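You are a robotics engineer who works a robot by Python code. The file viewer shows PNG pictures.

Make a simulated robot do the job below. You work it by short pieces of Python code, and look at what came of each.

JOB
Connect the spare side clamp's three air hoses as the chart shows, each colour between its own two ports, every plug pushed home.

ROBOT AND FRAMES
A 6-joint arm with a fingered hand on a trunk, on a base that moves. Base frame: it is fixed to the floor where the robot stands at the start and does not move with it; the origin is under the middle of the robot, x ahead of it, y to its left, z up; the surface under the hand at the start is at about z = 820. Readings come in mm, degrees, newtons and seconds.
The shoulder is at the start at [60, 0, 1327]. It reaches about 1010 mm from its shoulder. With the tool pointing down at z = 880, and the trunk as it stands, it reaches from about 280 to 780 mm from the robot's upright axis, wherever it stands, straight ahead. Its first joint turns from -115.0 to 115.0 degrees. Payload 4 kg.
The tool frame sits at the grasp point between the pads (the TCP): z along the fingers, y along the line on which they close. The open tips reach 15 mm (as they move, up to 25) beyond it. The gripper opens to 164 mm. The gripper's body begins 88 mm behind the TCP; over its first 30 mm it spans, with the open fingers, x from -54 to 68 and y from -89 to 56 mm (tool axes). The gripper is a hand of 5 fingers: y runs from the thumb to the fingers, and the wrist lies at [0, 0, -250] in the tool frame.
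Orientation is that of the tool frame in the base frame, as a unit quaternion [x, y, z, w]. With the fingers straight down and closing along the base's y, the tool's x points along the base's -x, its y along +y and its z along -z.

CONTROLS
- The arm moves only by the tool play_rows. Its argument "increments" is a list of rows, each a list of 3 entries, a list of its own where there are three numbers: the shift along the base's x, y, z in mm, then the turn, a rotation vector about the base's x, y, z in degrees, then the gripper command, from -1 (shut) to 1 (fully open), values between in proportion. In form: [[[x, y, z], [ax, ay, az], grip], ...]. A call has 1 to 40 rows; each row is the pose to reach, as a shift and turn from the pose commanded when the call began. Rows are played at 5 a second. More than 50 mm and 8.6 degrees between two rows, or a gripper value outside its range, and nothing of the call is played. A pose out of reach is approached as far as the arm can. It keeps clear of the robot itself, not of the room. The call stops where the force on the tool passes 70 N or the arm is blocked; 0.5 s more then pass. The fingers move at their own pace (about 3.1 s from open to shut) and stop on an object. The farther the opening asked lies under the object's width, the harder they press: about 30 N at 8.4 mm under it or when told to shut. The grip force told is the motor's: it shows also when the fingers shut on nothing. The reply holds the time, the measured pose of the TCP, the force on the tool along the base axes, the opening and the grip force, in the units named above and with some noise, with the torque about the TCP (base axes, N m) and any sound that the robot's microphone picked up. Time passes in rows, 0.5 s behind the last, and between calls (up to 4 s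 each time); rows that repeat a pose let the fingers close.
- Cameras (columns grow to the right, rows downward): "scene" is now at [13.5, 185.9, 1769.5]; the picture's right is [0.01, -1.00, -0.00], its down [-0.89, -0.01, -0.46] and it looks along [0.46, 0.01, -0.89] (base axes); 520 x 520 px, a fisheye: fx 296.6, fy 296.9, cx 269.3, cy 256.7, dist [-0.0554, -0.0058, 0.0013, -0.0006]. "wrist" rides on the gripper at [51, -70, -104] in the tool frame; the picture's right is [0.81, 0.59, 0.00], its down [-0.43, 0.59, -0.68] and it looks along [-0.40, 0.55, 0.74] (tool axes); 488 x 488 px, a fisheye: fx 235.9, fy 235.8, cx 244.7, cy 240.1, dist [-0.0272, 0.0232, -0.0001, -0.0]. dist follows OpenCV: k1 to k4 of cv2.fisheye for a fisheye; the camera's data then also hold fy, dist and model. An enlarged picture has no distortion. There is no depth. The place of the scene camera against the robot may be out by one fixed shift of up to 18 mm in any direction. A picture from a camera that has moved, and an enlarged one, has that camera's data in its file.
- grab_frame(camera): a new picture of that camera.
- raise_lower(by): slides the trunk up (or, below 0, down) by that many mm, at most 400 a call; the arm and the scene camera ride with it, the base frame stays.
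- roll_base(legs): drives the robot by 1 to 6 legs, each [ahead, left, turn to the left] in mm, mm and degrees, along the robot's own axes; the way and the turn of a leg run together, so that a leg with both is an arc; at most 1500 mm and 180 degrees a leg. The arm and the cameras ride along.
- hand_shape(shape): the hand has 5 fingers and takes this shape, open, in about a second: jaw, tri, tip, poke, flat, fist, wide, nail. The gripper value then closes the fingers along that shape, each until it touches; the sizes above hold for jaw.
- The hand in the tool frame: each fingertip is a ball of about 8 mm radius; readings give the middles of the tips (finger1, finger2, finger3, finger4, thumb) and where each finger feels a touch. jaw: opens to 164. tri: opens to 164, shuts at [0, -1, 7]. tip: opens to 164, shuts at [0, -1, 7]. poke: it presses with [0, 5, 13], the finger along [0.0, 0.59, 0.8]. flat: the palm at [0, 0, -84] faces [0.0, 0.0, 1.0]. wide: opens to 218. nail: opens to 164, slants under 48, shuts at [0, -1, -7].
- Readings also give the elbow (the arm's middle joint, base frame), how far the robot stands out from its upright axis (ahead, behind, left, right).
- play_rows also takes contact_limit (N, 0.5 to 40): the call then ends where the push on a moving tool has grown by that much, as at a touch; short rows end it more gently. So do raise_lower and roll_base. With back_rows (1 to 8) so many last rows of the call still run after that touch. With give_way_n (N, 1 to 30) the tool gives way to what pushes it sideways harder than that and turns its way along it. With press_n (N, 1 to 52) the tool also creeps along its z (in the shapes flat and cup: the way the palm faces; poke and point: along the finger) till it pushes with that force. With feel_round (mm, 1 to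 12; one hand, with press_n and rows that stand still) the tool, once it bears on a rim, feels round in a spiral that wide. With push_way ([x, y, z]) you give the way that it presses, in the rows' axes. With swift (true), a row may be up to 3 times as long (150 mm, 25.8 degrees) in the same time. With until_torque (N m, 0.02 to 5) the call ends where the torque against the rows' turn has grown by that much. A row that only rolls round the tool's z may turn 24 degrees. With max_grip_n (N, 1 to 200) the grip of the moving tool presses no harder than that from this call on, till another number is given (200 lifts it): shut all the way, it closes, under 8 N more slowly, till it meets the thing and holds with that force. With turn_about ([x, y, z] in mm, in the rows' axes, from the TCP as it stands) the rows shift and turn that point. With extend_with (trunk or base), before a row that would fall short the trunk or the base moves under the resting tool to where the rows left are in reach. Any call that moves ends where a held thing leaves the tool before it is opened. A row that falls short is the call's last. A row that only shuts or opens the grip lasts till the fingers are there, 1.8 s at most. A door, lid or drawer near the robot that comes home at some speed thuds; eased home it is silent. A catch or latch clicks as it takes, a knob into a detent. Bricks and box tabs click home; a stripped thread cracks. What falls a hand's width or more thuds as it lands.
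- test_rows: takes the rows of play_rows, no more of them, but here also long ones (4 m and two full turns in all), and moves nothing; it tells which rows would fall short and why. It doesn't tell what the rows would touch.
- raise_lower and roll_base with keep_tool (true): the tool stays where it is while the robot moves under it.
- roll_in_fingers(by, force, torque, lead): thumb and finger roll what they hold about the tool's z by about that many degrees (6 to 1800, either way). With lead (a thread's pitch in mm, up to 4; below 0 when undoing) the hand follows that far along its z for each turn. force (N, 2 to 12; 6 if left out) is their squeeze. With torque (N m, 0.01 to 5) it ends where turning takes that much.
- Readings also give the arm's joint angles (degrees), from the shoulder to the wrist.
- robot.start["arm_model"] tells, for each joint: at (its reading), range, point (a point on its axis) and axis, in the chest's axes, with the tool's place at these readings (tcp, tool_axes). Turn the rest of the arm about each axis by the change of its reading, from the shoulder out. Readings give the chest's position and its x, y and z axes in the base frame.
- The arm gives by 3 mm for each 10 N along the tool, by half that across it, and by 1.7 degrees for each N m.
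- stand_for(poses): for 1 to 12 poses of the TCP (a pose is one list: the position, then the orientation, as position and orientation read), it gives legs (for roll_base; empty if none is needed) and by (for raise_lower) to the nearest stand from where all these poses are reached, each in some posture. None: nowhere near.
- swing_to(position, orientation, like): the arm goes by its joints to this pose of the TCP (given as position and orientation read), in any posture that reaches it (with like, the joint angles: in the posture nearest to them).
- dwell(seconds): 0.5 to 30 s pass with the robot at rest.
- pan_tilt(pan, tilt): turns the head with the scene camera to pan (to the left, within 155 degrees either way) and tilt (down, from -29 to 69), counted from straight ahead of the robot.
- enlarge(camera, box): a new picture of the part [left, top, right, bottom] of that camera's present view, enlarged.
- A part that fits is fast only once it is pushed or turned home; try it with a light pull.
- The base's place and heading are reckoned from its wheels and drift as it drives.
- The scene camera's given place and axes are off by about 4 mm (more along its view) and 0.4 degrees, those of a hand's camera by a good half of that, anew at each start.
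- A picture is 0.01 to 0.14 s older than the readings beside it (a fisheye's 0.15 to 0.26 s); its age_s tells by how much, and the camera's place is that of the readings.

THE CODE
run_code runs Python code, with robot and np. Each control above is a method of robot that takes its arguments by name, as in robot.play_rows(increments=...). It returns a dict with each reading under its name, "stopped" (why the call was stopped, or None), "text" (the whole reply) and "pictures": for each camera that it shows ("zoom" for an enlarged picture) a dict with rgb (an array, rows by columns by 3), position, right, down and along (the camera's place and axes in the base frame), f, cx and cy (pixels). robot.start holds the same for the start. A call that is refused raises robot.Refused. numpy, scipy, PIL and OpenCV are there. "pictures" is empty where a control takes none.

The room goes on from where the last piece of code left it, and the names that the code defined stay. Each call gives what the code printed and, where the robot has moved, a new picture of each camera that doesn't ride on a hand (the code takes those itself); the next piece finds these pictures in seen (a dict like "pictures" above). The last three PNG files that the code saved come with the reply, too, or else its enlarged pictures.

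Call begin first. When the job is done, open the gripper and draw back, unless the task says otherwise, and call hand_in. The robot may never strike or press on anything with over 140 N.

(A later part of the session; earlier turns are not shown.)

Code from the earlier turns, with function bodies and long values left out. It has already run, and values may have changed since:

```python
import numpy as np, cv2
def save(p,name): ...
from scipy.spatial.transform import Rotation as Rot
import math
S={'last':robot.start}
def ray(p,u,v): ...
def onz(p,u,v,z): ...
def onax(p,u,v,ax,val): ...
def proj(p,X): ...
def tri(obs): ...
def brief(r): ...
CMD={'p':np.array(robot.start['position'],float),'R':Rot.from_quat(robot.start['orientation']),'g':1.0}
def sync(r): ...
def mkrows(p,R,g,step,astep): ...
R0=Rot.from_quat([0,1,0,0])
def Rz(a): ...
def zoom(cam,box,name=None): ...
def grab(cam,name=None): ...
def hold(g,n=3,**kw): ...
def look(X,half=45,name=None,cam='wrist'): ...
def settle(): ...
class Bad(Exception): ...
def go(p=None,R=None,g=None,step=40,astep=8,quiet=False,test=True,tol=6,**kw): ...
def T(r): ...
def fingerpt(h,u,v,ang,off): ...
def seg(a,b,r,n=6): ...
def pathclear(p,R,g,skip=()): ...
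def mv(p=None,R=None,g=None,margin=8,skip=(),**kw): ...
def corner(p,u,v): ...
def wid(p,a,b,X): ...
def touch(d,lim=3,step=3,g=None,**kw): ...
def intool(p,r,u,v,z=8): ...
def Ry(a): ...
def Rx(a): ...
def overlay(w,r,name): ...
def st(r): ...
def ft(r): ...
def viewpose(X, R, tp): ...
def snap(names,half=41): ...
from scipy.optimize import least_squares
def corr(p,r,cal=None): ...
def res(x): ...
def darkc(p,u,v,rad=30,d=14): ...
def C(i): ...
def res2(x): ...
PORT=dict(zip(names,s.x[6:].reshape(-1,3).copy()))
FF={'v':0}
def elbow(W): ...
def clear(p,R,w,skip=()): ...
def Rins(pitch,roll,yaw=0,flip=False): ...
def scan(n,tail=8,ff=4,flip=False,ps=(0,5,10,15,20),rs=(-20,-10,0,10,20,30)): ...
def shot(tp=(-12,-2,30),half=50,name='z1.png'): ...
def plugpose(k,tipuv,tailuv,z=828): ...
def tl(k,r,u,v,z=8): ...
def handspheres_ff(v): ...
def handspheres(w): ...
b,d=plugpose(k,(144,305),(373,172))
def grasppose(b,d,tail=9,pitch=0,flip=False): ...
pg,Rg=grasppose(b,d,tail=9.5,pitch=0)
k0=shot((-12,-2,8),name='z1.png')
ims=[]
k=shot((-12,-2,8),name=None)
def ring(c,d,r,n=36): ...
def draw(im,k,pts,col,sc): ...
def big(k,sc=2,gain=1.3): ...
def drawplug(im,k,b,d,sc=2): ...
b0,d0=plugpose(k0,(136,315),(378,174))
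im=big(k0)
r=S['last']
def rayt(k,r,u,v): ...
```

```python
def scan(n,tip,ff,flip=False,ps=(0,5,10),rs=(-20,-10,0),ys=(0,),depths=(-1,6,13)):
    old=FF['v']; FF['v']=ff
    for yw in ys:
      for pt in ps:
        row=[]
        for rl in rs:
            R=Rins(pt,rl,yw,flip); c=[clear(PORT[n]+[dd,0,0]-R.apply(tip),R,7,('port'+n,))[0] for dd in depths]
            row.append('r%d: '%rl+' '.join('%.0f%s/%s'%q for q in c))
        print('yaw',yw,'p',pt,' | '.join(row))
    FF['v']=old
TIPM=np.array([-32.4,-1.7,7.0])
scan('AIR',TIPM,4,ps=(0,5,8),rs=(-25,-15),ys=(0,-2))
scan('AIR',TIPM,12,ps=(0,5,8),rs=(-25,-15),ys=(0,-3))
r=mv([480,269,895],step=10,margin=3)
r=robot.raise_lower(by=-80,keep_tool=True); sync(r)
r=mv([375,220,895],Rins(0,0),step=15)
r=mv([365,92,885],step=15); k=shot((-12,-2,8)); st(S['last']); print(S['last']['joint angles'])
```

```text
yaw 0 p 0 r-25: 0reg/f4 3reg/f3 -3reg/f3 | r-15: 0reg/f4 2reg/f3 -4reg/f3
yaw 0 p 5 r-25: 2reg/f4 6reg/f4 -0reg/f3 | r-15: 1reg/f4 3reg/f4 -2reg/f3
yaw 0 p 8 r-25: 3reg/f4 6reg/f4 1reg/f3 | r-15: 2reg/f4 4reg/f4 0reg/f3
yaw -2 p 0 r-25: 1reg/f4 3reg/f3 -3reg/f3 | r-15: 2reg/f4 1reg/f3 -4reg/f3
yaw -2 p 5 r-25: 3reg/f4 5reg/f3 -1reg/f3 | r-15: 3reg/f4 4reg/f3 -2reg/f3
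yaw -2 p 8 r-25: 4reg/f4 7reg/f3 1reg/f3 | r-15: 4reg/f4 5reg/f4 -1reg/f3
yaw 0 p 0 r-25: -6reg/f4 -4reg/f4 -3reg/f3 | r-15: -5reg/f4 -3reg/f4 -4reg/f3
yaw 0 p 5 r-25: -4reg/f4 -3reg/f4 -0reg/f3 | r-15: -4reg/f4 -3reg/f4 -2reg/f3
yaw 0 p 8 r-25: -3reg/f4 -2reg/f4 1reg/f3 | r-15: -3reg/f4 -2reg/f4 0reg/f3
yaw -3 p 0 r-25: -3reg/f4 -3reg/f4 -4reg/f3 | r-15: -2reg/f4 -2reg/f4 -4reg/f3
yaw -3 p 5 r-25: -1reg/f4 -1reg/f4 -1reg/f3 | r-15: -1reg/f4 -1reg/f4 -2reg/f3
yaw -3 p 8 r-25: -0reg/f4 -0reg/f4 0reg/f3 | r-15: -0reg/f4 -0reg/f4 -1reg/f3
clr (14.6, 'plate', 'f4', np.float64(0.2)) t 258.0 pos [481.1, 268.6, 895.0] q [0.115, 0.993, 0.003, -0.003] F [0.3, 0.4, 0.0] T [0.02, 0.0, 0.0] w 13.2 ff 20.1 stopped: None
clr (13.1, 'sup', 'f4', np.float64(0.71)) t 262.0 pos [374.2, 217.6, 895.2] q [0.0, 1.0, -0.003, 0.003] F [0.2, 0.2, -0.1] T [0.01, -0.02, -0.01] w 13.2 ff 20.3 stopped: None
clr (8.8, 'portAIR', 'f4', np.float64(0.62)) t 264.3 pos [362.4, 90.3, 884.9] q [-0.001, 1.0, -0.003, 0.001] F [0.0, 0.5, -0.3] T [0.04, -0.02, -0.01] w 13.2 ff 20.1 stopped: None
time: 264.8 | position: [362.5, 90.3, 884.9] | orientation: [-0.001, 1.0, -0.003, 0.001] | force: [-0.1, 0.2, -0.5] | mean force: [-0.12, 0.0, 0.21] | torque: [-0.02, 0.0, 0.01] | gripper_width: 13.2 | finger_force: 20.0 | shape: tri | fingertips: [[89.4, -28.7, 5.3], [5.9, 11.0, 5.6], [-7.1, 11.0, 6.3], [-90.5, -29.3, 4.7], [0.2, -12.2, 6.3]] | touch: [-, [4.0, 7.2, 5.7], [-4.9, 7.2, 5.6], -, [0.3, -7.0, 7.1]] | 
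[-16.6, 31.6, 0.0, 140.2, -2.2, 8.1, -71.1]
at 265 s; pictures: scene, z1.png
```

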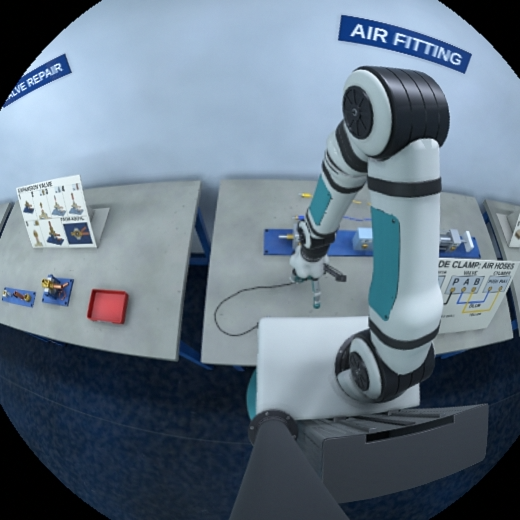

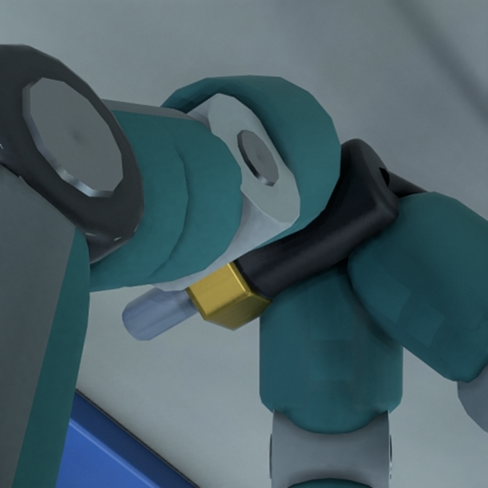

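```python
def inhand(k,r,tipuv,tailuv=None,y=-4.0):
    o,dd=rayt(k,r,*tipuv); a=o+dd*(y-o[1])/dd[1]
    if tailuv is not None:
        o,dd=rayt(k,r,*tailuv); b=o+dd*(y-o[1])/dd[1]; print('tip',a,'tail',b,'L',round(np.linalg.norm(a-b),1),'pitch',round(math.degrees(math.atan2(a[2]-b[2],abs(a[0]-b[0]))),1))
    else: print('tip',a)
    return a
tip=inhand(k,S['last'],(134,323),(383,174))
r=hold(-1,6,max_grip_n=4); ft(r); FF['v']=4
Ri=Rins(4,-20,-2)
def tipat(X,R,tip): return np.array(X,float)-R.apply(tip)
r=mv(tipat(PORT['AIR']+[-70,-14,0],Ri,tip),Ri,step=10,astep=3,margin=4)
r=mv(tipat(PORT['AIR']+[-12,-14,0],Ri,tip),Ri,step=8,margin=3)
k=shot((-30,5,8),half=60); st(S['last']); print(S['last']['joint angles'])
```

```text
tip [-32.99  -4.     4.35] tail [ 9.32 -4.    5.53] L 42.3 pitch -1.6
w 11.6 ff 4.5 [[94.2, -29.7, 2.4], [7.1, 10.9, 5.0], [-6.7, 12.5, 6.8], [-94.5, -30.9, 1.7], [0.2, -13.1, 6.4]] F [0.4, -0.3, -1.3]
clr (18.4, 'reg', 'f4', np.float64(0.14)) Traceback (most recent call last):
  File "code53", line 12, in <module>
    r=mv(tipat(PORT['AIR']+[-70,-14,0],Ri,tip),Ri,step=10,astep=3,margin=4)
  File "code15", line 47, in mv
    return go(p,R,g,**kw)
  File "code13", line 9, in go
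    if 'every row is in reach' not in t: raise Bad(t)
                                         ^^^^^^^^^^^^
Bad: would fall short: row 6, 7 (row 6: joint 6 at its end (1 is at the shoulder); short by 3.0 mm and 3.0 degrees; another posture of the arm reaches the last pose; with extend_with the robot looks for a place from which the rows are in reach)
fingertips at the last pose, as now bent (base frame): [[276.0, 65.0, 854.0], [364.0, 100.0, 871.0], [379.0, 100.0, 872.0], [463.0, 54.0, 867.0], [371.0, 77.0, 862.0]]
at 266 s; pictures: scene
```

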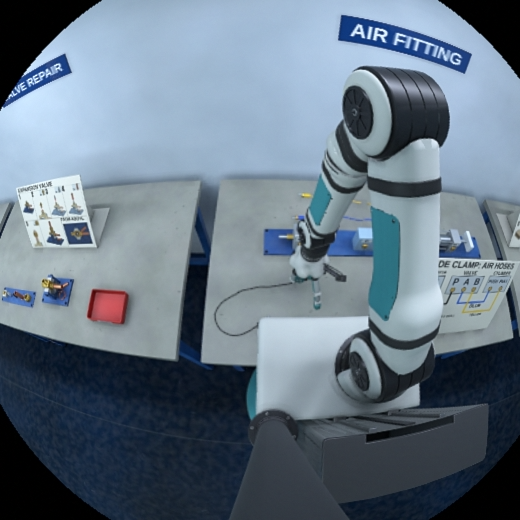

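```python
AM=robot.start['arm_model']; q0=np.array(AM['at']); RNG=np.array(AM['range']); IDX=[0,1,3,4,5,6]
def fk(q):
    p=np.array(AM['tcp']); R=Rot.from_matrix(np.array(AM['tool_axes']).T)
    for i in reversed(IDX):
        D=Rot.from_rotvec(np.array(AM['axis'][i])*(q[i]-q0[i]),degrees=True); o=np.array(AM['point'][i]); p=o+D.apply(p-o); R=D*R
    return p,R
def ik(p,R,chest,qi,heading=0):
    H=Rz(heading).inv(); pl=H.apply(np.array(p)-chest); Rl=H*R
    def f(x):
        q=np.zeros(7); q[IDX]=x; a,B=fk(q); return np.r_[a-pl,(B*Rl.inv()).as_rotvec()*300]
    s=least_squares(f,np.array(qi)[IDX]); q=np.zeros(7); q[IDX]=s.x; return q,np.linalg.norm(s.fun)
def ikpath(poses,chest,qi):
    q=np.array(qi,float); out=[]
    for p,R in poses:
        q,e=ik(p,R,np.array(chest,float),q); m=min(min(q[i]-RNG[i,0],RNG[i,1]-q[i]) for i in IDX); out.append((q.round(0),round(m),round(e,1)))
    return out
r=S['last']; print(fk(r['joint angles'])[0]+r['chest position'],r['position'],r['chest position'])
for cz in [1245,1200,1150,1100]:
  for rl in [-20,-12]:
    Ri=Rins(4,rl,-2)
    print(cz,rl,[ (o[0][[3,4,5,6]].tolist(),o[1]) for o in ikpath([(tipat(PORT['AIR']+[d,-14,0],Ri,tip),Ri) for d in (-50,-12,13)],[1,2,cz],[-10,30,0,135,-30,20,-100])])
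```

```text
[363.11  91.34 886.53] [362.5, 90.4, 884.9] [1.9, 2.5, 1250.4]
1245 -20 [([139.0, 92.0, 20.0, -178.0], -6), ([133.0, 80.0, 20.0, -165.0], 7), ([129.0, 72.0, 21.0, -157.0], 15)]
1245 -12 [([139.0, 89.0, 11.0, -170.0], 2), ([133.0, 68.0, 12.0, -149.0], 14), ([129.0, 57.0, 14.0, -138.0], 18)]
1200 -20 [([142.0, 74.0, 21.0, -160.0], 5), ([136.0, 65.0, 22.0, -150.0], 11), ([132.0, 60.0, 23.0, -144.0], 15)]
1200 -12 [([142.0, 59.0, 13.0, -139.0], 5), ([136.0, 48.0, 15.0, -128.0], 11), ([131.0, 42.0, 17.0, -122.0], 16)]
1150 -20 [([144.0, 56.0, 24.0, -140.0], 3), ([137.0, 51.0, 26.0, -134.0], 10), ([133.0, 48.0, 27.0, -131.0], 14)]
1150 -12 [([143.0, 37.0, 19.0, -116.0], 4), ([137.0, 33.0, 21.0, -112.0], 10), ([133.0, 31.0, 23.0, -110.0], 14)]
1100 -20 [([144.0, 43.0, 30.0, -125.0], 3), ([138.0, 40.0, 31.0, -122.0], 9), ([134.0, 39.0, 33.0, -120.0], 13)]
1100 -12 [([144.0, 26.0, 26.0, -104.0], 3), ([137.0, 25.0, 28.0, -103.0], 10), ([133.0, 24.0, 30.0, -102.0], 14)]
at 266 s; pictures: none, as the robot has not moved
```

```python
r=mv([375,82,882],step=8); r=mv([405,82,882],step=8,margin=4)
r=robot.raise_lower(by=-60,keep_tool=True); sync(r); print(r['chest position'])
Ri=Rins(4,-20,-2)
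r=mv(tipat(PORT['AIR']+[-35,-14,0],Ri,tip),Ri,step=10,astep=2,margin=4)
r=mv(tipat(PORT['AIR']+[-10,-14,0],Ri,tip),Ri,step=8,margin=3)
k=shot((-30,5,8),half=60); st(S['last']); print(S['last']['joint angles'])
```

```text
clr (17.8, 'reg', 'f4', np.float64(0.5)) t 267.3 pos [374.6, 80.4, 883.2] q [-0.001, 1.0, -0.003, 0.001] F [0.3, 0.2, -0.7] T [0.02, 0.01, -0.01] w 11.7 ff 3.8 stopped: None
clr (11.9, 'reg', 'f4', np.float64(1.0)) t 268.5 pos [403.6, 80.5, 883.9] q [-0.001, 1.0, -0.003, 0.001] F [-0.2, 0.0, 0.2] T [0.01, -0.01, 0.01] w 11.7 ff 4.4 stopped: None
[0.7, 2.2, 1189.8]
clr (13.4, 'reg', 'f4', np.float64(1.0)) t 272.5 pos [405.9, 88.1, 873.3] q [0.023, 0.984, 0.175, 0.036] F [0.0, 0.2, -0.1] T [0.01, 0.02, 0.01] w 11.6 ff 4.3 stopped: None
clr (13.4, 'reg', 'f4', np.float64(0.33)) t 273.7 pos [430.8, 87.5, 870.9] q [0.023, 0.984, 0.174, 0.036] F [-0.7, -0.1, 0.1] T [0.02, 0.03, 0.04] w 11.6 ff 4.3 stopped: None
time: 274.3 | position: [430.4, 87.6, 871.0] | orientation: [0.023, 0.984, 0.174, 0.036] | force: [0.5, -0.4, -0.1] | mean force: [-0.18, 0.0, -0.27] | torque: [-0.03, 0.0, -0.03] | gripper_width: 11.6 | finger_force: 4.1 | shape: tri | fingertips: [[98.1, -30.8, 1.3], [6.7, 12.9, 5.0], [-6.8, 12.6, 7.5], [-96.9, -30.2, 1.4], [0.2, -13.1, 6.4]] | touch: [-, [5.2, 6.8, 8.1], [-5.7, 7.5, 7.0], -, [0.2, -7.3, 7.8]] | 
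[-0.1, 27.8, 0.0, 135.9, 61.5, 22.8, -145.8]
at 274 s; pictures: scene, z1.png
```

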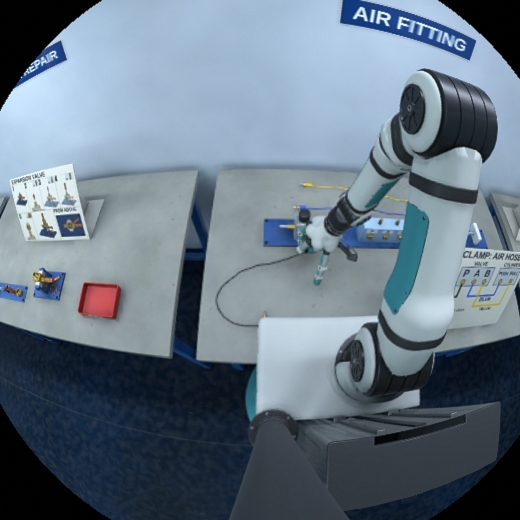

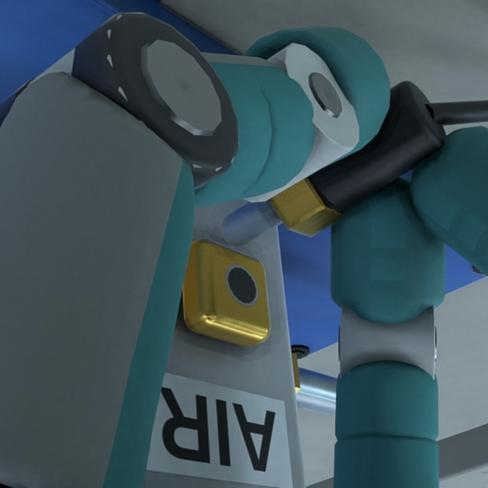

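```python
r=S['last']; c=darkc(k,241,285); print(c,proj(k,PORT['AIR']),onax(k,c[0],c[1],0,474))
tip=inhand(k,r,(229,234),(430,115))
t,R=T(r); print('tip world',t+R.apply(tip))
s1=look(PORT['AIR']+[-15,-5,0],half=22,cam='scene',name='z2.png'); print(proj(s1,PORT['AIR']),proj(s1,t+R.apply(tip)))
im=big(k); b=t+R.apply(inhand(k,r,(430,115))); d=t+R.apply(tip)-b; d/=np.linalg.norm(d); drawplug(im,k,b,d); draw(im,k,ring(PORT['AIR'],np.array([1.,0,0]),3.5),(0,255,0),2); save(im,'z1.png')
```

```text
(np.float64(241.54961832061068), np.float64(284.77862595419845), 655) [241.54 282.7 ] [474.    99.05 869.2 ]
tip [-30.65  -4.     2.14] tail [10.73 -4.    3.22] L 41.4 pitch -1.5
tip world [460.98  82.8  869.55]
[251.54 233.79] [287.29 257.37]
tip [10.73 -4.    3.22]
at 274 s; pictures: z2.png, z1.png
```

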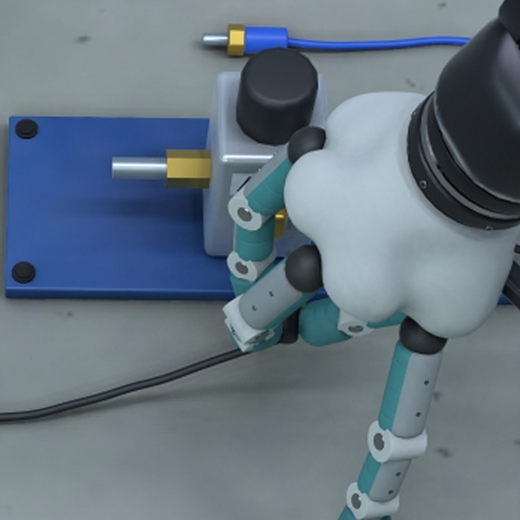

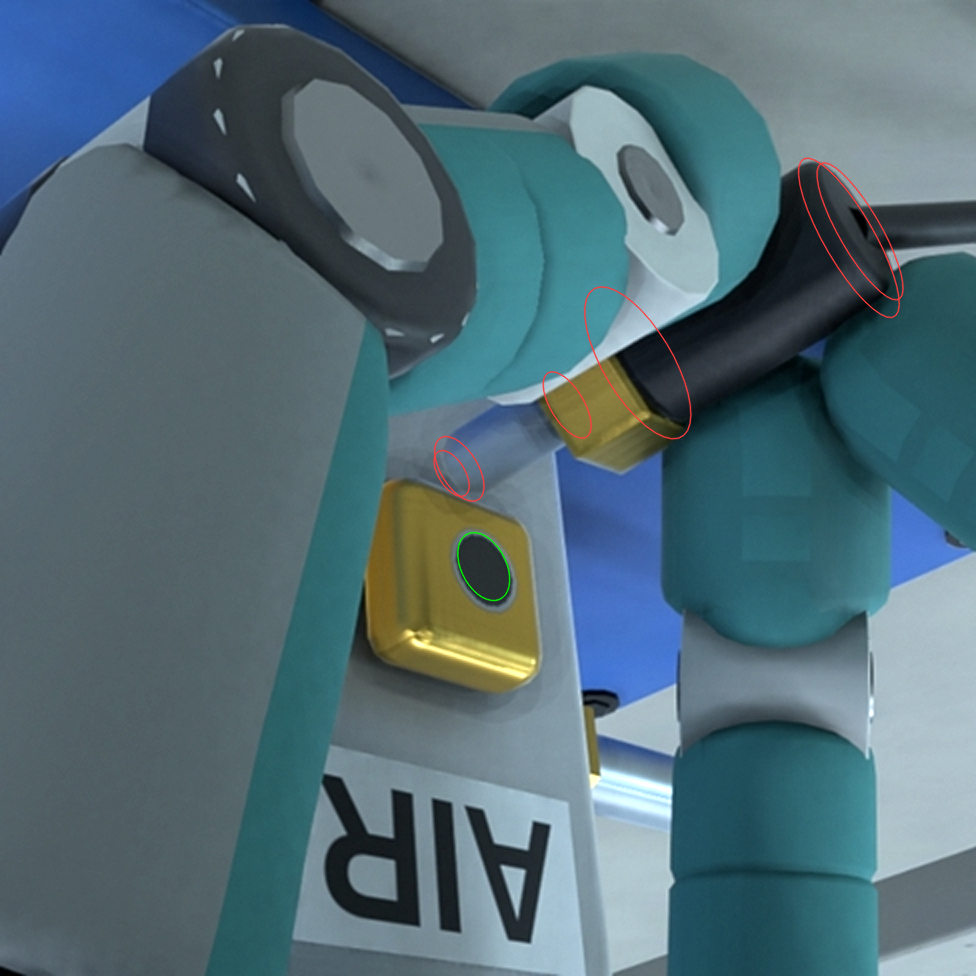

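```python
def meas(): 
    r=settle(); return T(r)
def fine(X,tip,n=3,tolr=0.35,ax=(0,1,2)):
    for i in range(n):
        t,R=meas(); e=np.array(X,float)-(t+R.apply(tip)); m=np.zeros(3); m[list(ax)]=1; e*=m
        if np.linalg.norm(e[1:])<tolr and abs(e[0])<1: break
        go(CMD['p']+e*(1 if i==0 else 0.8),step=5,quiet=True,test=False)
    t,R=meas(); print('tip at',t+R.apply(tip)-X,'F',S['last']['force'])
tip=inhand(k,S['last'],(229,234),(430,115),y=-2.7)
fine(PORT['AIR']+[-5,0,0],tip)
k=shot((-32,0,6),half=41); st(S['last'])
```

```text
tip [-32.19  -2.7    4.26] tail [ 9.97 -2.7   5.36] L 42.2 pitch -1.5
tip at [-0.28  0.91  0.38] F [0.2, -0.3, 0.0]
time: 279.2 | position: [435.9, 102.5, 872.3] | orientation: [0.024, 0.984, 0.174, 0.037] | force: [-0.1, -0.6, -1.5] | mean force: [-0.22, -0.5, -0.31] | torque: [-0.01, 0.02, -0.05] | gripper_width: 11.7 | finger_force: 3.9 | shape: tri | fingertips: [[98.1, -30.8, 1.3], [6.7, 12.9, 5.0], [-7.0, 12.2, 6.4], [-97.5, -31.4, 1.7], [0.2, -13.1, 6.4]] | touch: [-, [5.8, 7.6, 6.8], [-4.9, 8.2, 7.9], [-96.4, -24.9, 2.9], [0.2, -7.0, 7.6]] |
at 279 s; pictures: scene, z1.png
```

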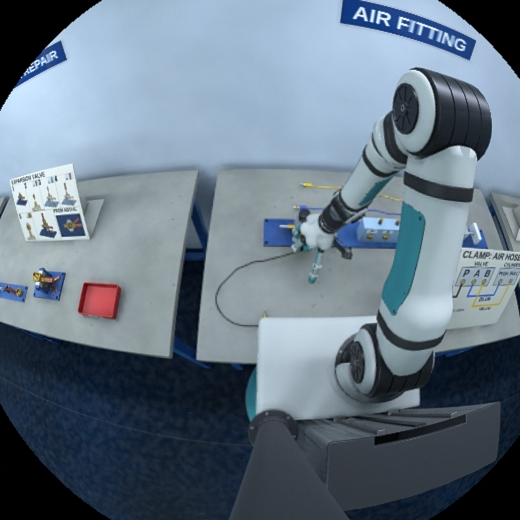

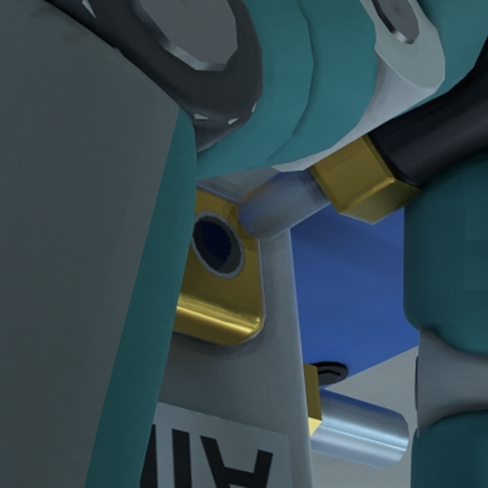

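```python
def face(k,uv,x=474): return onax(k,uv[0],uv[1],0,x)
t,R=T(S['last']); print(proj(k,PORT['AIR']),proj(k,t+R.apply(tip)))
r=touch([9,-0.6,0],lim=2.5,step=0.6)
k=shot((-32,0,6),half=41); st(S['last']); t,R=T(S['last']); print('tip',t+R.apply(tip)-PORT['AIR'],proj(k,PORT['AIR']))
```

```text
[219.24 243.49] [256.67 231.36]
t 282.1 pos [440.6, 102.4, 873.8] q [0.024, 0.984, 0.173, 0.036] F [-0.7, 0.2, 0.4] T [0.01, 0.02, 0.01] w 10.7 ff 3.6 stopped: stopped in row 12: the force on the tool changed by as much as was asked; the commanded pose now lies on the row's line, as far along as the tool got
time: 282.6 | position: [440.6, 102.4, 873.7] | orientation: [0.024, 0.984, 0.173, 0.036] | force: [-0.2, 0.8, -0.6] | mean force: [-0.85, 0.37, -0.08] | torque: [-0.01, -0.02, 0.02] | gripper_width: 10.7 | finger_force: 3.9 | shape: tri | fingertips: [[98.1, -30.8, 1.3], [7.4, 12.4, 6.3], [-7.5, 12.0, 7.1], [-97.5, -31.4, 1.7], [0.2, -13.1, 6.4]] | touch: [-, [4.9, 7.2, 8.0], [-5.9, 7.7, 7.8], -, [-0.1, -6.8, 7.4]] | 
tip [-0.59  0.82  1.72] [243.97 221.41]
at 283 s; pictures: scene, z1.png
```

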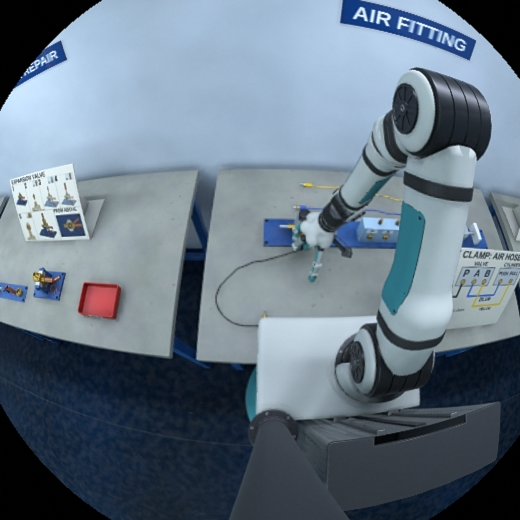

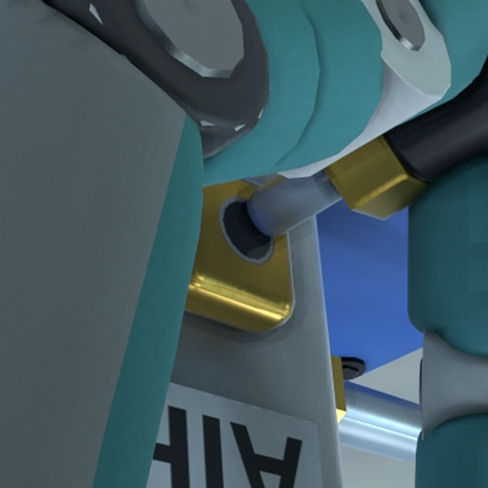

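```python
h=face(k,(246,230)); 
for dx in (0,-0.5,-1.0,-1.5): print(dx,face(k,(260,217),474+dx)-h)
print(h-PORT['AIR']); inhand(k,S['last'],(260,217),y=-2.7)
im=big(k,2,1.6); draw(im,k,ring(h,np.array([1.,0,0]),3.5),(0,255,0),2); a=face(k,(260,217),473.5); d=R.apply([-1,0,-0.026]); drawplug(im,k,a-d*42.2,d); save(cv2.resize(im[250:650,350:900],None,fx=2,fy=2),'z1.png')
```

```text
0 [ 0.    2.57 -2.71]
-0.5 [-0.5   2.03 -2.29]
-1.0 [-1.    1.5  -1.87]
-1.5 [-1.5   0.96 -1.45]
[0.5  0.75 0.67]
tip [-31.61  -2.7    6.92]
at 283 s; pictures: z1.png
```

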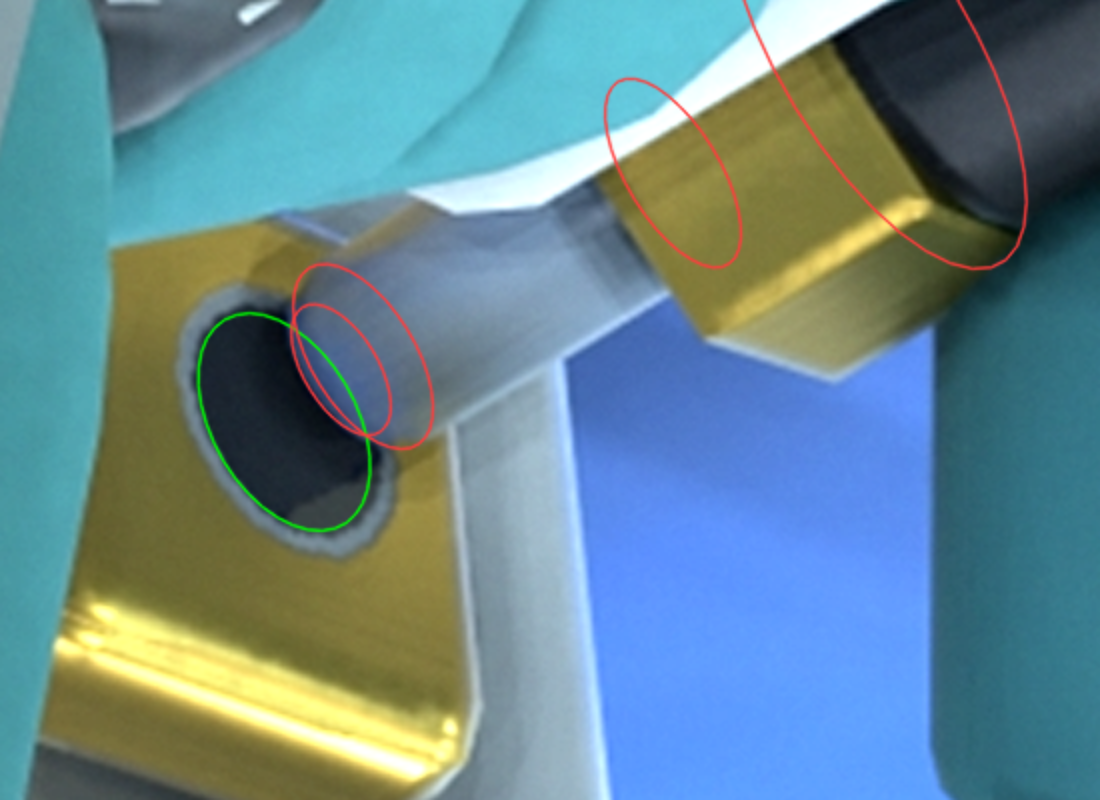

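```python
t0,R=T(S['last'])
r=go(CMD['p']+[-2.5,0,0],quiet=True,test=False)
r=go(CMD['p']+[0,-2.3,2.7],quiet=True,test=False); print(np.array(r['position'])-t0)
r=touch([8,0,0],lim=2.5,step=0.7); print(np.array(r['position'])-t0)
k=shot((-32,0,6),half=41); st(S['last']); print(proj(k,PORT['AIR']))
```

```text
[-2.2 -2.2  1.5]
t 286.1 pos [444.1, 98.4, 873.1] q [0.023, 0.984, 0.172, 0.037] F [-0.7, -0.2, 0.2] T [-0.01, -0.01, -0.02] w 0.0 ff 0.1 stopped: stopped in row 10: the held thing left the tool; the commanded pose is now the measured one
[ 3.5 -4.  -0.6]
time: 286.6 | position: [444.0, 98.5, 873.1] | orientation: [0.023, 0.984, 0.172, 0.037] | force: [-0.4, -0.1, -0.7] | mean force: [0.51, 0.0, 0.01] | torque: [0.02, 0.02, 0.01] | gripper_width: 0.0 | finger_force: 3.8 | shape: tri | fingertips: [[110.3, -35.6, -9.1], [5.7, 5.7, 8.7], [-5.2, 3.5, 10.0], [-110.8, -35.9, -8.5], [-0.4, -5.6, 6.5]] | 
[292.16 222.06]
at 287 s; pictures: scene, z1.png
```

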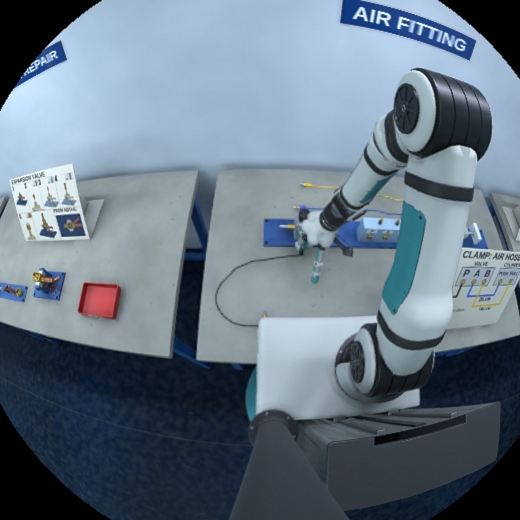

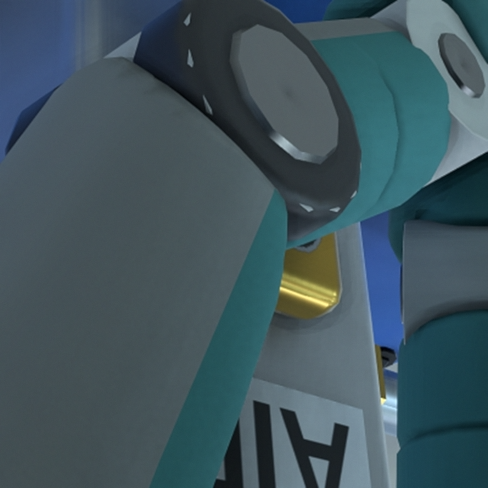

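```python
FF['v']=0
r=mv(CMD['p']+[-12,-12,0],step=6,margin=-3,test=False)
r=mv(CMD['p']+[-10,-5,50],step=10,margin=3)
r=mv([410,80,930],R0,g=-0.3,step=10,astep=3,margin=3)
r=settle(); w=grab('wrist','w.png'); k=shot((-30,15,100),half=60)
```

```text
clr (11.8, 'reg', 'f3', np.float64(0.5)) t 290.3 pos [431.6, 85.2, 874.6] q [0.023, 0.984, 0.173, 0.037] F [0.2, -0.1, -0.1] T [0.01, 0.0, 0.01] w 0.0 ff 4.3 stopped: None
clr (21.5, 'reg', 'f3', np.float64(0.17)) t 292.4 pos [422.3, 81.6, 924.5] q [0.023, 0.984, 0.172, 0.037] F [-0.7, 0.2, 1.1] T [-0.02, -0.03, 0.0] w 0.0 ff 4.0 stopped: None
clr (26.6, 'knob2', 'f4', np.float64(1.0)) t 294.7 pos [410.1, 79.6, 930.8] q [-0.002, 1.0, 0.002, -0.002] F [-0.7, 0.2, 0.3] T [-0.03, 0.01, 0.01] w 58.2 ff 0.1 stopped: None
at 296 s; pictures: scene, w.png, z1.png
```

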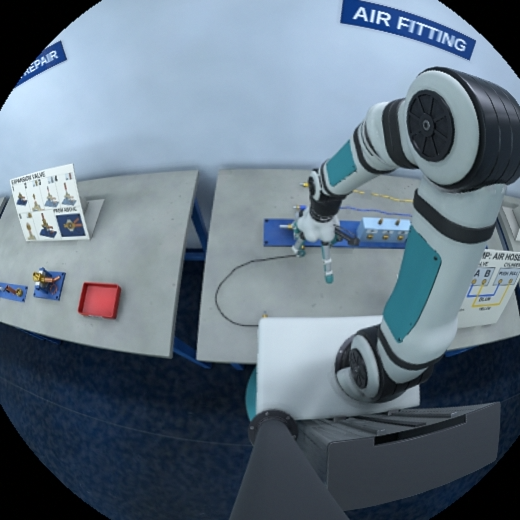

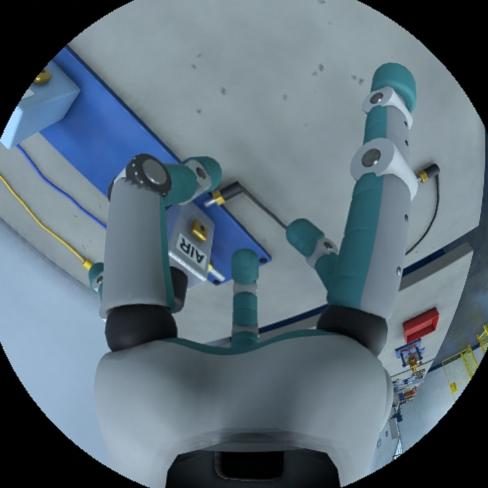

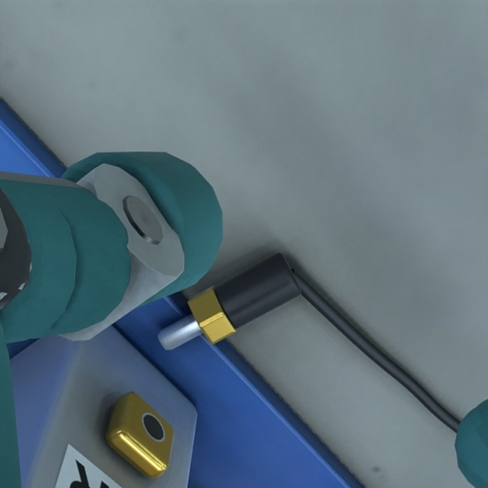

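```python
hp=[onz(k,u,v,823) for u,v in [(300,283),(370,352),(455,425)]]; print(hp, onz(k,291,272,828),onz(k,166,338,836))
c=hp[1]+(hp[2]-hp[1])*0.3; dd=hp[2]-hp[1]; yaw=math.degrees(math.atan2(-dd[1],-dd[0])); print(c,yaw)
Rh=Rz(yaw)*R0
r=mv([400,150,960],R0,g=-0.6); r=mv([c[0],c[1],960],Rh)
ph=c-Rh.apply([0,-3.5,0]); 
r=mv([ph[0],ph[1],846],Rh,step=15,margin=4)
k=shot((0,-2,22),half=55)
```

```text
[array([435.14, 108.18, 823.  ]), array([431.59, 140.54, 823.  ]), array([424.3 , 182.02, 823.  ])] [433.43 101.49 828.  ] [472.56  94.16 836.  ]
[429.41 152.98 823.  ] -80.02640824860937
Traceback (most recent call last):
  File "code62", line 5, in <module>
    r=mv([400,150,960],R0,g=-0.6); r=mv([c[0],c[1],960],Rh)
  File "code15", line 45, in mv
    if c[0]<margin: raise Bad('clearance %s'%(c,))
                    ^^^^^^^^^^^^^^^^^^^^^^^^^^^^^^
Bad: clearance (5.0, 'knob2', 'f4', np.float64(0.44))
at 296 s; pictures: none, as the robot has not moved
```

```python
r=mv([410,80,975],R0,g=-0.6)
r=mv([420,150,975],R0); r=mv([c[0],c[1],975],Rh)
ph=c-Rh.apply([0,-3.5,0]); 
r=mv([ph[0],ph[1],846],Rh,step=15,margin=4)
k=shot((0,-2,22),half=55)
```

```text
clr (29.6, 'knob2', 'f4', np.float64(0.2)) t 296.5 pos [410.4, 77.7, 974.6] q [-0.002, 1.0, 0.003, -0.002] F [-0.4, 0.5, -0.1] T [0.01, -0.02, 0.0] w 36.8 ff 0.1 stopped: None
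clr (34.8, 'knob0', 'f4', np.float64(0.75)) t 297.4 pos [418.3, 149.1, 974.4] q [-0.002, 1.0, 0.001, -0.003] F [0.1, 0.7, 0.7] T [-0.03, -0.02, -0.01] w 33.6 ff 0.1 stopped: None
clr (34.7, 'knob0', 'f4', np.float64(0.11)) t 300.0 pos [429.7, 154.2, 974.8] q [0.644, 0.765, 0.0, 0.003] F [-0.2, -0.1, 0.0] T [-0.01, 0.01, 0.0] w 32.4 ff 0.0 stopped: None
Traceback (most recent call last):
  File "code63", line 5, in <module>
    r=mv([ph[0],ph[1],846],Rh,step=15,margin=4)
  File "code15", line 45, in mv
    if c[0]<margin: raise Bad('clearance %s'%(c,))
                    ^^^^^^^^^^^^^^^^^^^^^^^^^^^^^^
Bad: clearance (-3.8, 'reg', 'f3', np.float64(0.75))
at 300 s; pictures: scene
```

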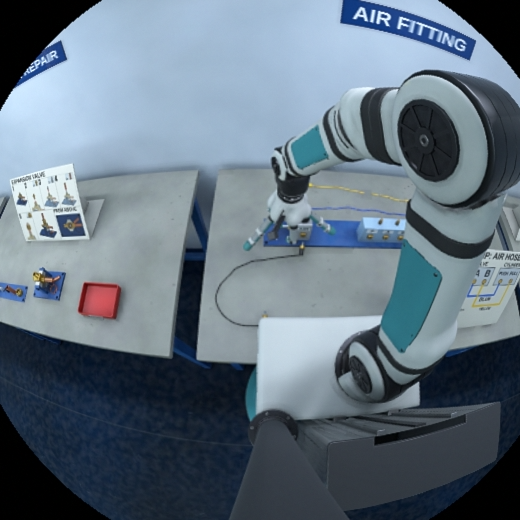

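```python
c=hp[1]+(hp[2]-hp[1])*0.85
ph=c-Rh.apply([0,-3.5,0]); 
r=mv([ph[0],ph[1],975],Rh)
r=mv([ph[0],ph[1],846],Rh,step=15,margin=4)
k=shot((0,-2,22),half=55)
```

```text
clr (54.2, 'knob1', 'f3', np.float64(0.5)) t 300.7 pos [427.8, 175.0, 974.1] q [0.643, 0.766, 0.001, 0.003] F [0.6, -0.1, -0.4] T [0.02, 0.05, -0.01] w 32.4 ff 0.2 stopped: None
clr (4.8, 'plate', 'f3', np.float64(1.0)) t 302.8 pos [429.0, 175.9, 846.0] q [0.643, 0.766, 0.001, 0.002] F [-0.6, 0.0, 0.5] T [0.01, 0.04, 0.0] w 32.4 ff 0.0 stopped: None
at 303 s; pictures: scene, z1.png
```

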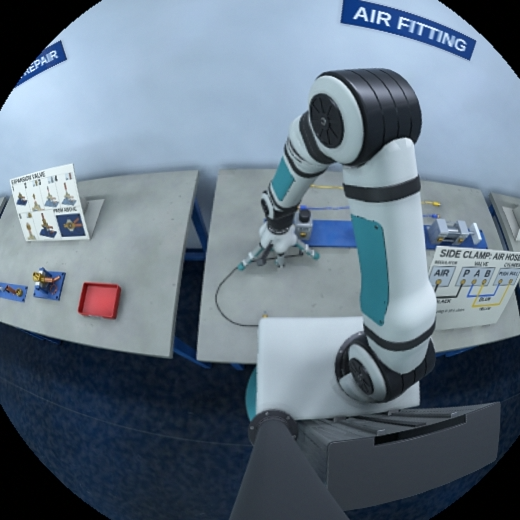

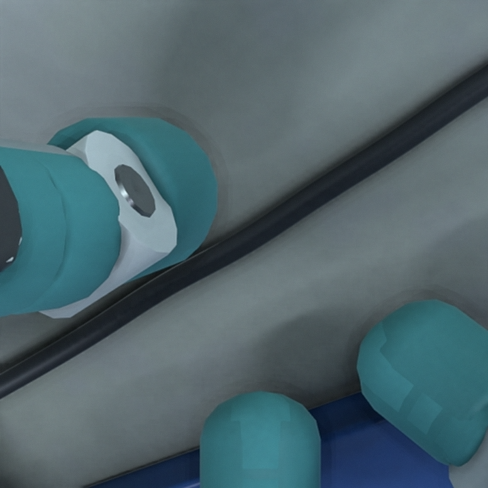

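```python
print(onz(k,244,245,823))
r=go(CMD['p']+[-2,0,-5],g=-0.72); r=hold(-0.72,2,max_grip_n=5)
r=touch([0,0,-9],lim=2.5,step=0.8)
r=hold(-1,8,max_grip_n=5); st(r)
r=go(CMD['p']+[-40,8,0.5],step=6); st(r)
w=grab('wrist','w.png')
```

```text
[424.3  174.98 823.  ]
t 304.0 pos [426.4, 177.1, 839.8] q [0.643, 0.766, 0.001, 0.002] F [0.2, 0.3, -0.4] T [0.01, -0.04, 0.0] w 25.8 ff 3.8 stopped: None
t 307.4 pos [426.4, 177.7, 835.5] q [0.643, 0.766, 0.001, 0.002] F [0.9, 0.5, -0.6] T [0.0, 0.0, -0.03] w 22.6 ff 0.0 stopped: stopped in row 10: the force on the tool changed by as much as was asked; the commanded pose now lies on the row's line, as far along as the tool got
time: 309.5 | position: [429.2, 176.7, 839.0] | orientation: [0.642, 0.766, 0.004, 0.003] | force: [3.1, -1.0, 7.8] | mean force: [1.17, -0.4, 5.54] | torque: [-0.04, -0.1, 0.03] | gripper_width: 0.0 | finger_force: 4.3 | shape: tri | fingertips: [[102.5, -33.7, -1.6], [5.5, 3.1, 10.3], [-6.2, 4.7, 10.5], [-101.6, -32.9, -1.2], [0.6, -4.5, 8.2]] | touch: [-, -, [-3.3, 4.5, 13.6], -, -] | 
t 311.4 pos [389.9, 186.9, 838.6] q [0.643, 0.766, 0.004, 0.005] F [3.5, -0.3, 10.9] T [-0.08, -0.18, -0.01] w 0.0 ff 5.2 stopped: None
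time: 311.4 | position: [389.9, 186.9, 838.6] | orientation: [0.643, 0.766, 0.004, 0.005] | force: [3.5, -0.3, 10.9] | torque: [-0.08, -0.18, -0.01] | gripper_width: 0.0 | finger_force: 5.2 | shape: tri | fingertips: [[93.9, -31.0, 2.6], [5.8, 4.0, 10.4], [-6.2, 4.7, 10.5], [-93.0, -29.6, 3.9], [0.0, -3.9, 7.6]] | touch: [-, -, [-2.2, 5.9, 15.9], -, -] |
at 311 s; pictures: scene, w.png
```

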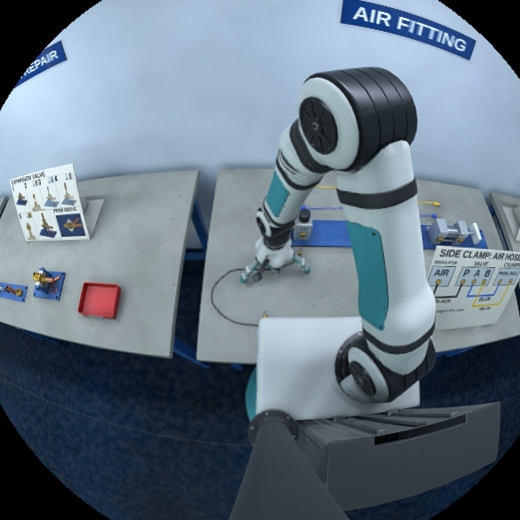

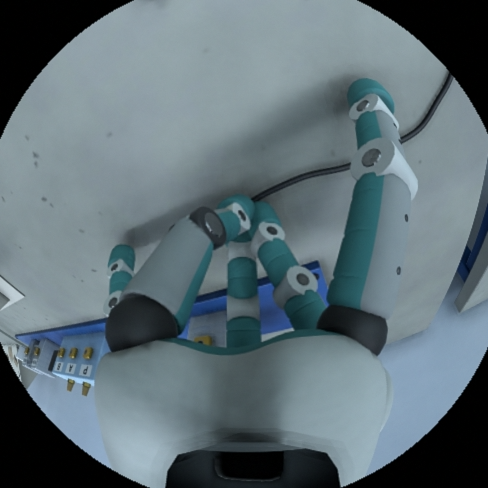

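```python
r=go(CMD['p']+[-85,0,1.2],step=8); st(r)
r=go(CMD['p']+[0,0,6],g=-0.45,step=2)
r=hold(-0.45,4)
r=mv([345,170,900],step=15,margin=0)
r=settle(); w=grab('wrist','w.png')
```

```text
t 314.0 pos [301.6, 185.2, 838.7] q [0.642, 0.766, 0.004, 0.004] F [2.6, 0.1, 5.0] T [0.0, -0.14, 0.03] w 0.0 ff 4.9 stopped: None
time: 314.0 | position: [301.6, 185.2, 838.7] | orientation: [0.642, 0.766, 0.004, 0.004] | force: [2.6, 0.1, 5.0] | torque: [0.0, -0.14, 0.03] | gripper_width: 0.0 | finger_force: 4.9 | shape: tri | fingertips: [[92.9, -30.9, 3.3], [5.7, 3.6, 10.4], [-6.2, 4.7, 10.5], [-93.0, -29.6, 3.9], [0.0, -3.9, 7.6]] | 
t 315.1 pos [301.2, 185.2, 843.4] q [0.643, 0.766, 0.002, 0.002] F [0.6, 0.1, 0.0] T [-0.02, 0.03, 0.01] w 44.7 ff 0.1 stopped: None
clr (13.1, 'table', 'th', np.float64(0.11)) t 317.7 pos [344.8, 168.2, 899.5] q [0.643, 0.766, 0.002, 0.002] F [-0.4, -0.4, 1.0] T [0.0, 0.03, -0.02] w 45.3 ff 0.0 stopped: None
at 318 s; pictures: scene, w.png
```

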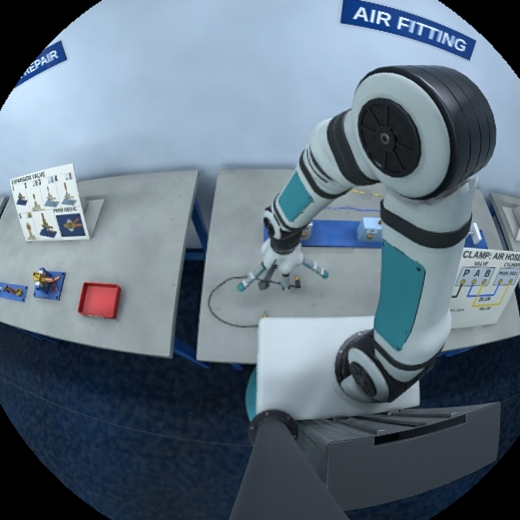

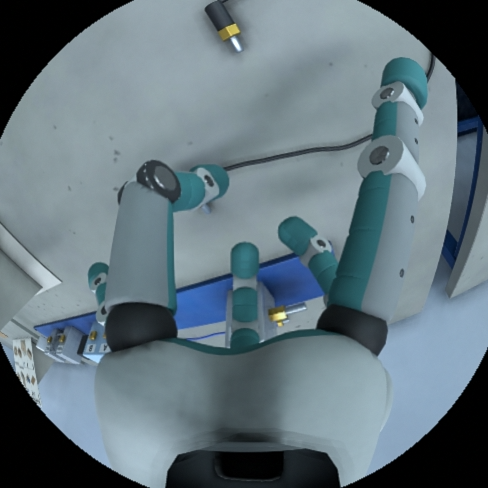

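```python
print(onz(corr(w,S['last']),208,209,828))
r=robot.raise_lower(by=50); sync(r)
r=mv([340,130,930],R0)
r=mv([322,128,865],R0,step=20)
k=shot((-12,-2,37),half=55)
```

```text
[362.06 119.19 828.  ]
clr (29.7, 'knob0', 'f4', np.float64(1.0)) t 322.2 pos [339.3, 130.4, 932.1] q [-0.002, 1.0, -0.001, -0.001] F [-1.0, -0.8, 0.7] T [-0.03, -0.01, 0.03] w 45.3 ff 0.0 stopped: None
clr (28.7, 'table', 'f2', np.float64(1.0)) t 323.3 pos [319.4, 126.5, 866.4] q [-0.001, 1.0, -0.002, -0.002] F [-0.9, -0.2, 0.5] T [0.0, -0.04, -0.03] w 45.3 ff 0.1 stopped: None
at 324 s; pictures: scene, z1.png
```

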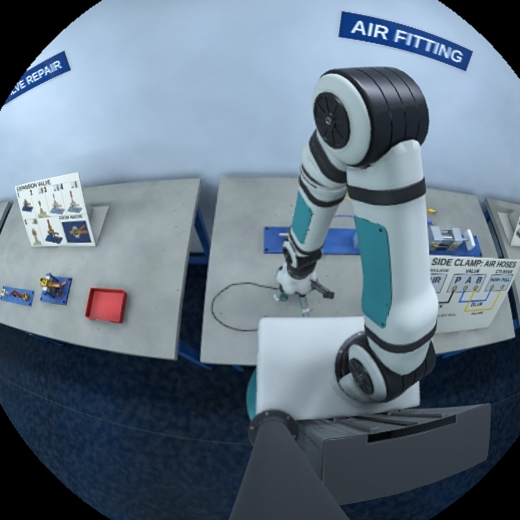

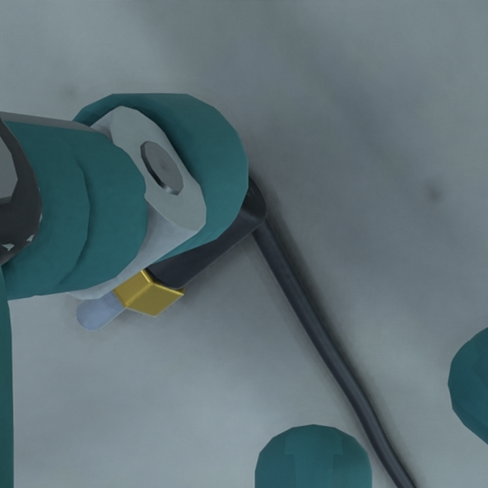

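```python
hp=[onz(k,u,v,823) for u,v in [(262,232),(345,380),(405,485)]]; print(hp); plugpose(k,(88,318),(250,205))
def presshose(c,R,lim=3):
    ph=np.array(c,float)-R.apply([0,1,0])
    mv([ph[0],ph[1],860],R,g=-0.92,step=20,margin=4); hold(-0.92,4)
    go([ph[0],ph[1],843],step=8,quiet=True)
    r=touch([0,0,-9],lim=lim,step=0.8); r=go(CMD['p']+[0,0,-0.8],quiet=True); st(r)
c=hp[2]+(hp[2]-hp[1])*0.3
r=mv([330,150,880],Rz(-85)*R0)
presshose(c,Rz(-85)*R0)
r=go(CMD['p']+[-25,55,0],step=6); st(r)
r=go(CMD['p']+[0,0,30],g=-0.45,step=8)
r=settle(); w=grab('wrist','w.png')
```

```text
[array([330.05, 123.36, 823.  ]), array([337.6 , 161.71, 823.  ]), array([344.13, 196.08, 823.  ])]
tip [366.69 116.88 828.  ] tail [326.41 115.51 828.  ] len 40.3 dir 2.0
clr (29.2, 'table', 'f2', np.float64(0.03)) t 326.5 pos [329.7, 148.5, 882.4] q [0.676, 0.737, -0.001, -0.003] F [-0.1, 0.3, -0.5] T [0.01, 0.01, -0.02] w 45.3 ff 0.0 stopped: None
clr (23.7, 'table', 'f2', np.float64(1.0)) t 327.8 pos [343.2, 206.2, 861.9] q [0.675, 0.738, -0.002, -0.002] F [0.4, -0.6, 0.4] T [-0.01, -0.03, 0.03] w 6.9 ff 0.2 stopped: None
t 332.6 pos [344.1, 205.8, 837.5] q [0.675, 0.738, -0.001, -0.003] F [0.1, -0.1, 0.3] T [0.05, -0.01, 0.02] w 6.7 ff 0.1 stopped: stopped in row 12: the force on the tool changed by as much as was asked; the commanded pose now lies on the row's line, as far along as the tool got
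time: 333.2 | position: [344.6, 205.4, 837.2] | orientation: [0.675, 0.738, 0.0, -0.003] | force: [0.9, 0.8, 4.6] | torque: [0.04, -0.02, 0.01] | gripper_width: 6.8 | finger_force: 0.0 | shape: tri | fingertips: [[111.1, -36.0, -9.5], [7.5, 8.6, 7.1], [-7.5, 9.3, 6.4], [-113.6, -35.3, -10.6], [0.4, -12.0, 6.5]] | 
t 335.8 pos [319.2, 260.6, 836.5] q [0.675, 0.738, -0.001, -0.003] F [-0.1, -1.8, 3.3] T [-0.01, -0.01, -0.04] w 7.5 ff 0.0 stopped: None
time: 335.8 | position: [319.2, 260.6, 836.5] | orientation: [0.675, 0.738, -0.001, -0.003] | force: [-0.1, -1.8, 3.3] | torque: [-0.01, -0.01, -0.04] | gripper_width: 7.5 | finger_force: 0.0 | shape: tri | fingertips: [[111.1, -36.0, -9.5], [6.9, 9.0, 6.0], [-7.5, 9.3, 6.4], [-113.6, -35.3, -10.6], [0.4, -12.0, 6.5]] | 
t 337.1 pos [318.9, 261.2, 865.5] q [0.675, 0.738, -0.001, -0.003] F [0.3, -0.2, 0.8] T [-0.01, 0.02, -0.04] w 44.8 ff 0.0 stopped: None
at 338 s; pictures: scene, w.png
```

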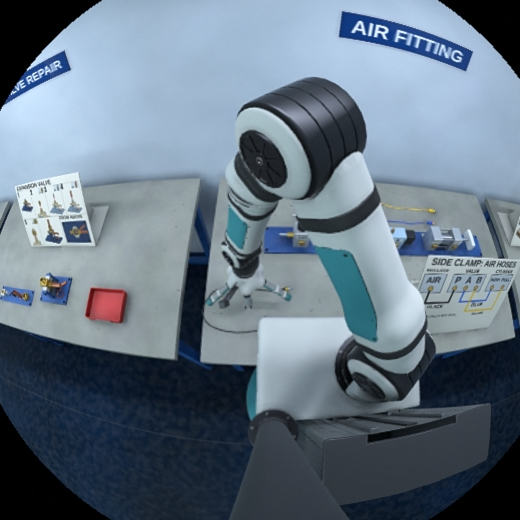

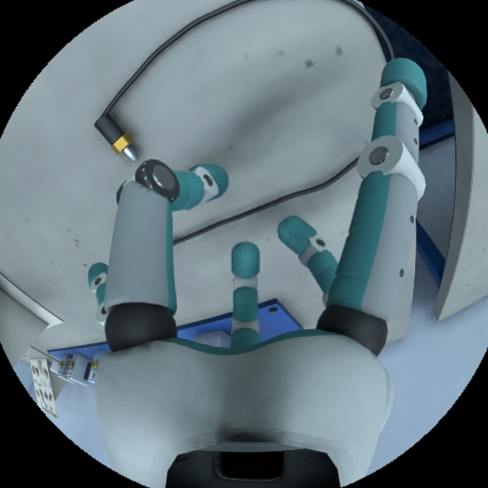

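```python
k=corr(w,S['last']); print('N',onz(k,102,120,828),onz(k,134,158,828))
r=mv([318,180,880],Rz(-70)*R0,step=20)
k=shot((-15,5,52),half=70)
```

```text
N [212.94 210.34 828.  ] [250.72 210.38 828.  ]
clr (31.5, 'table', 'f3', np.float64(0.1)) t 339.0 pos [317.2, 180.4, 879.5] q [0.574, 0.819, 0.002, 0.002] F [-0.3, 0.6, -0.9] T [-0.01, 0.01, 0.01] w 44.8 ff 0.1 stopped: None
at 339 s; pictures: scene, z1.png
```

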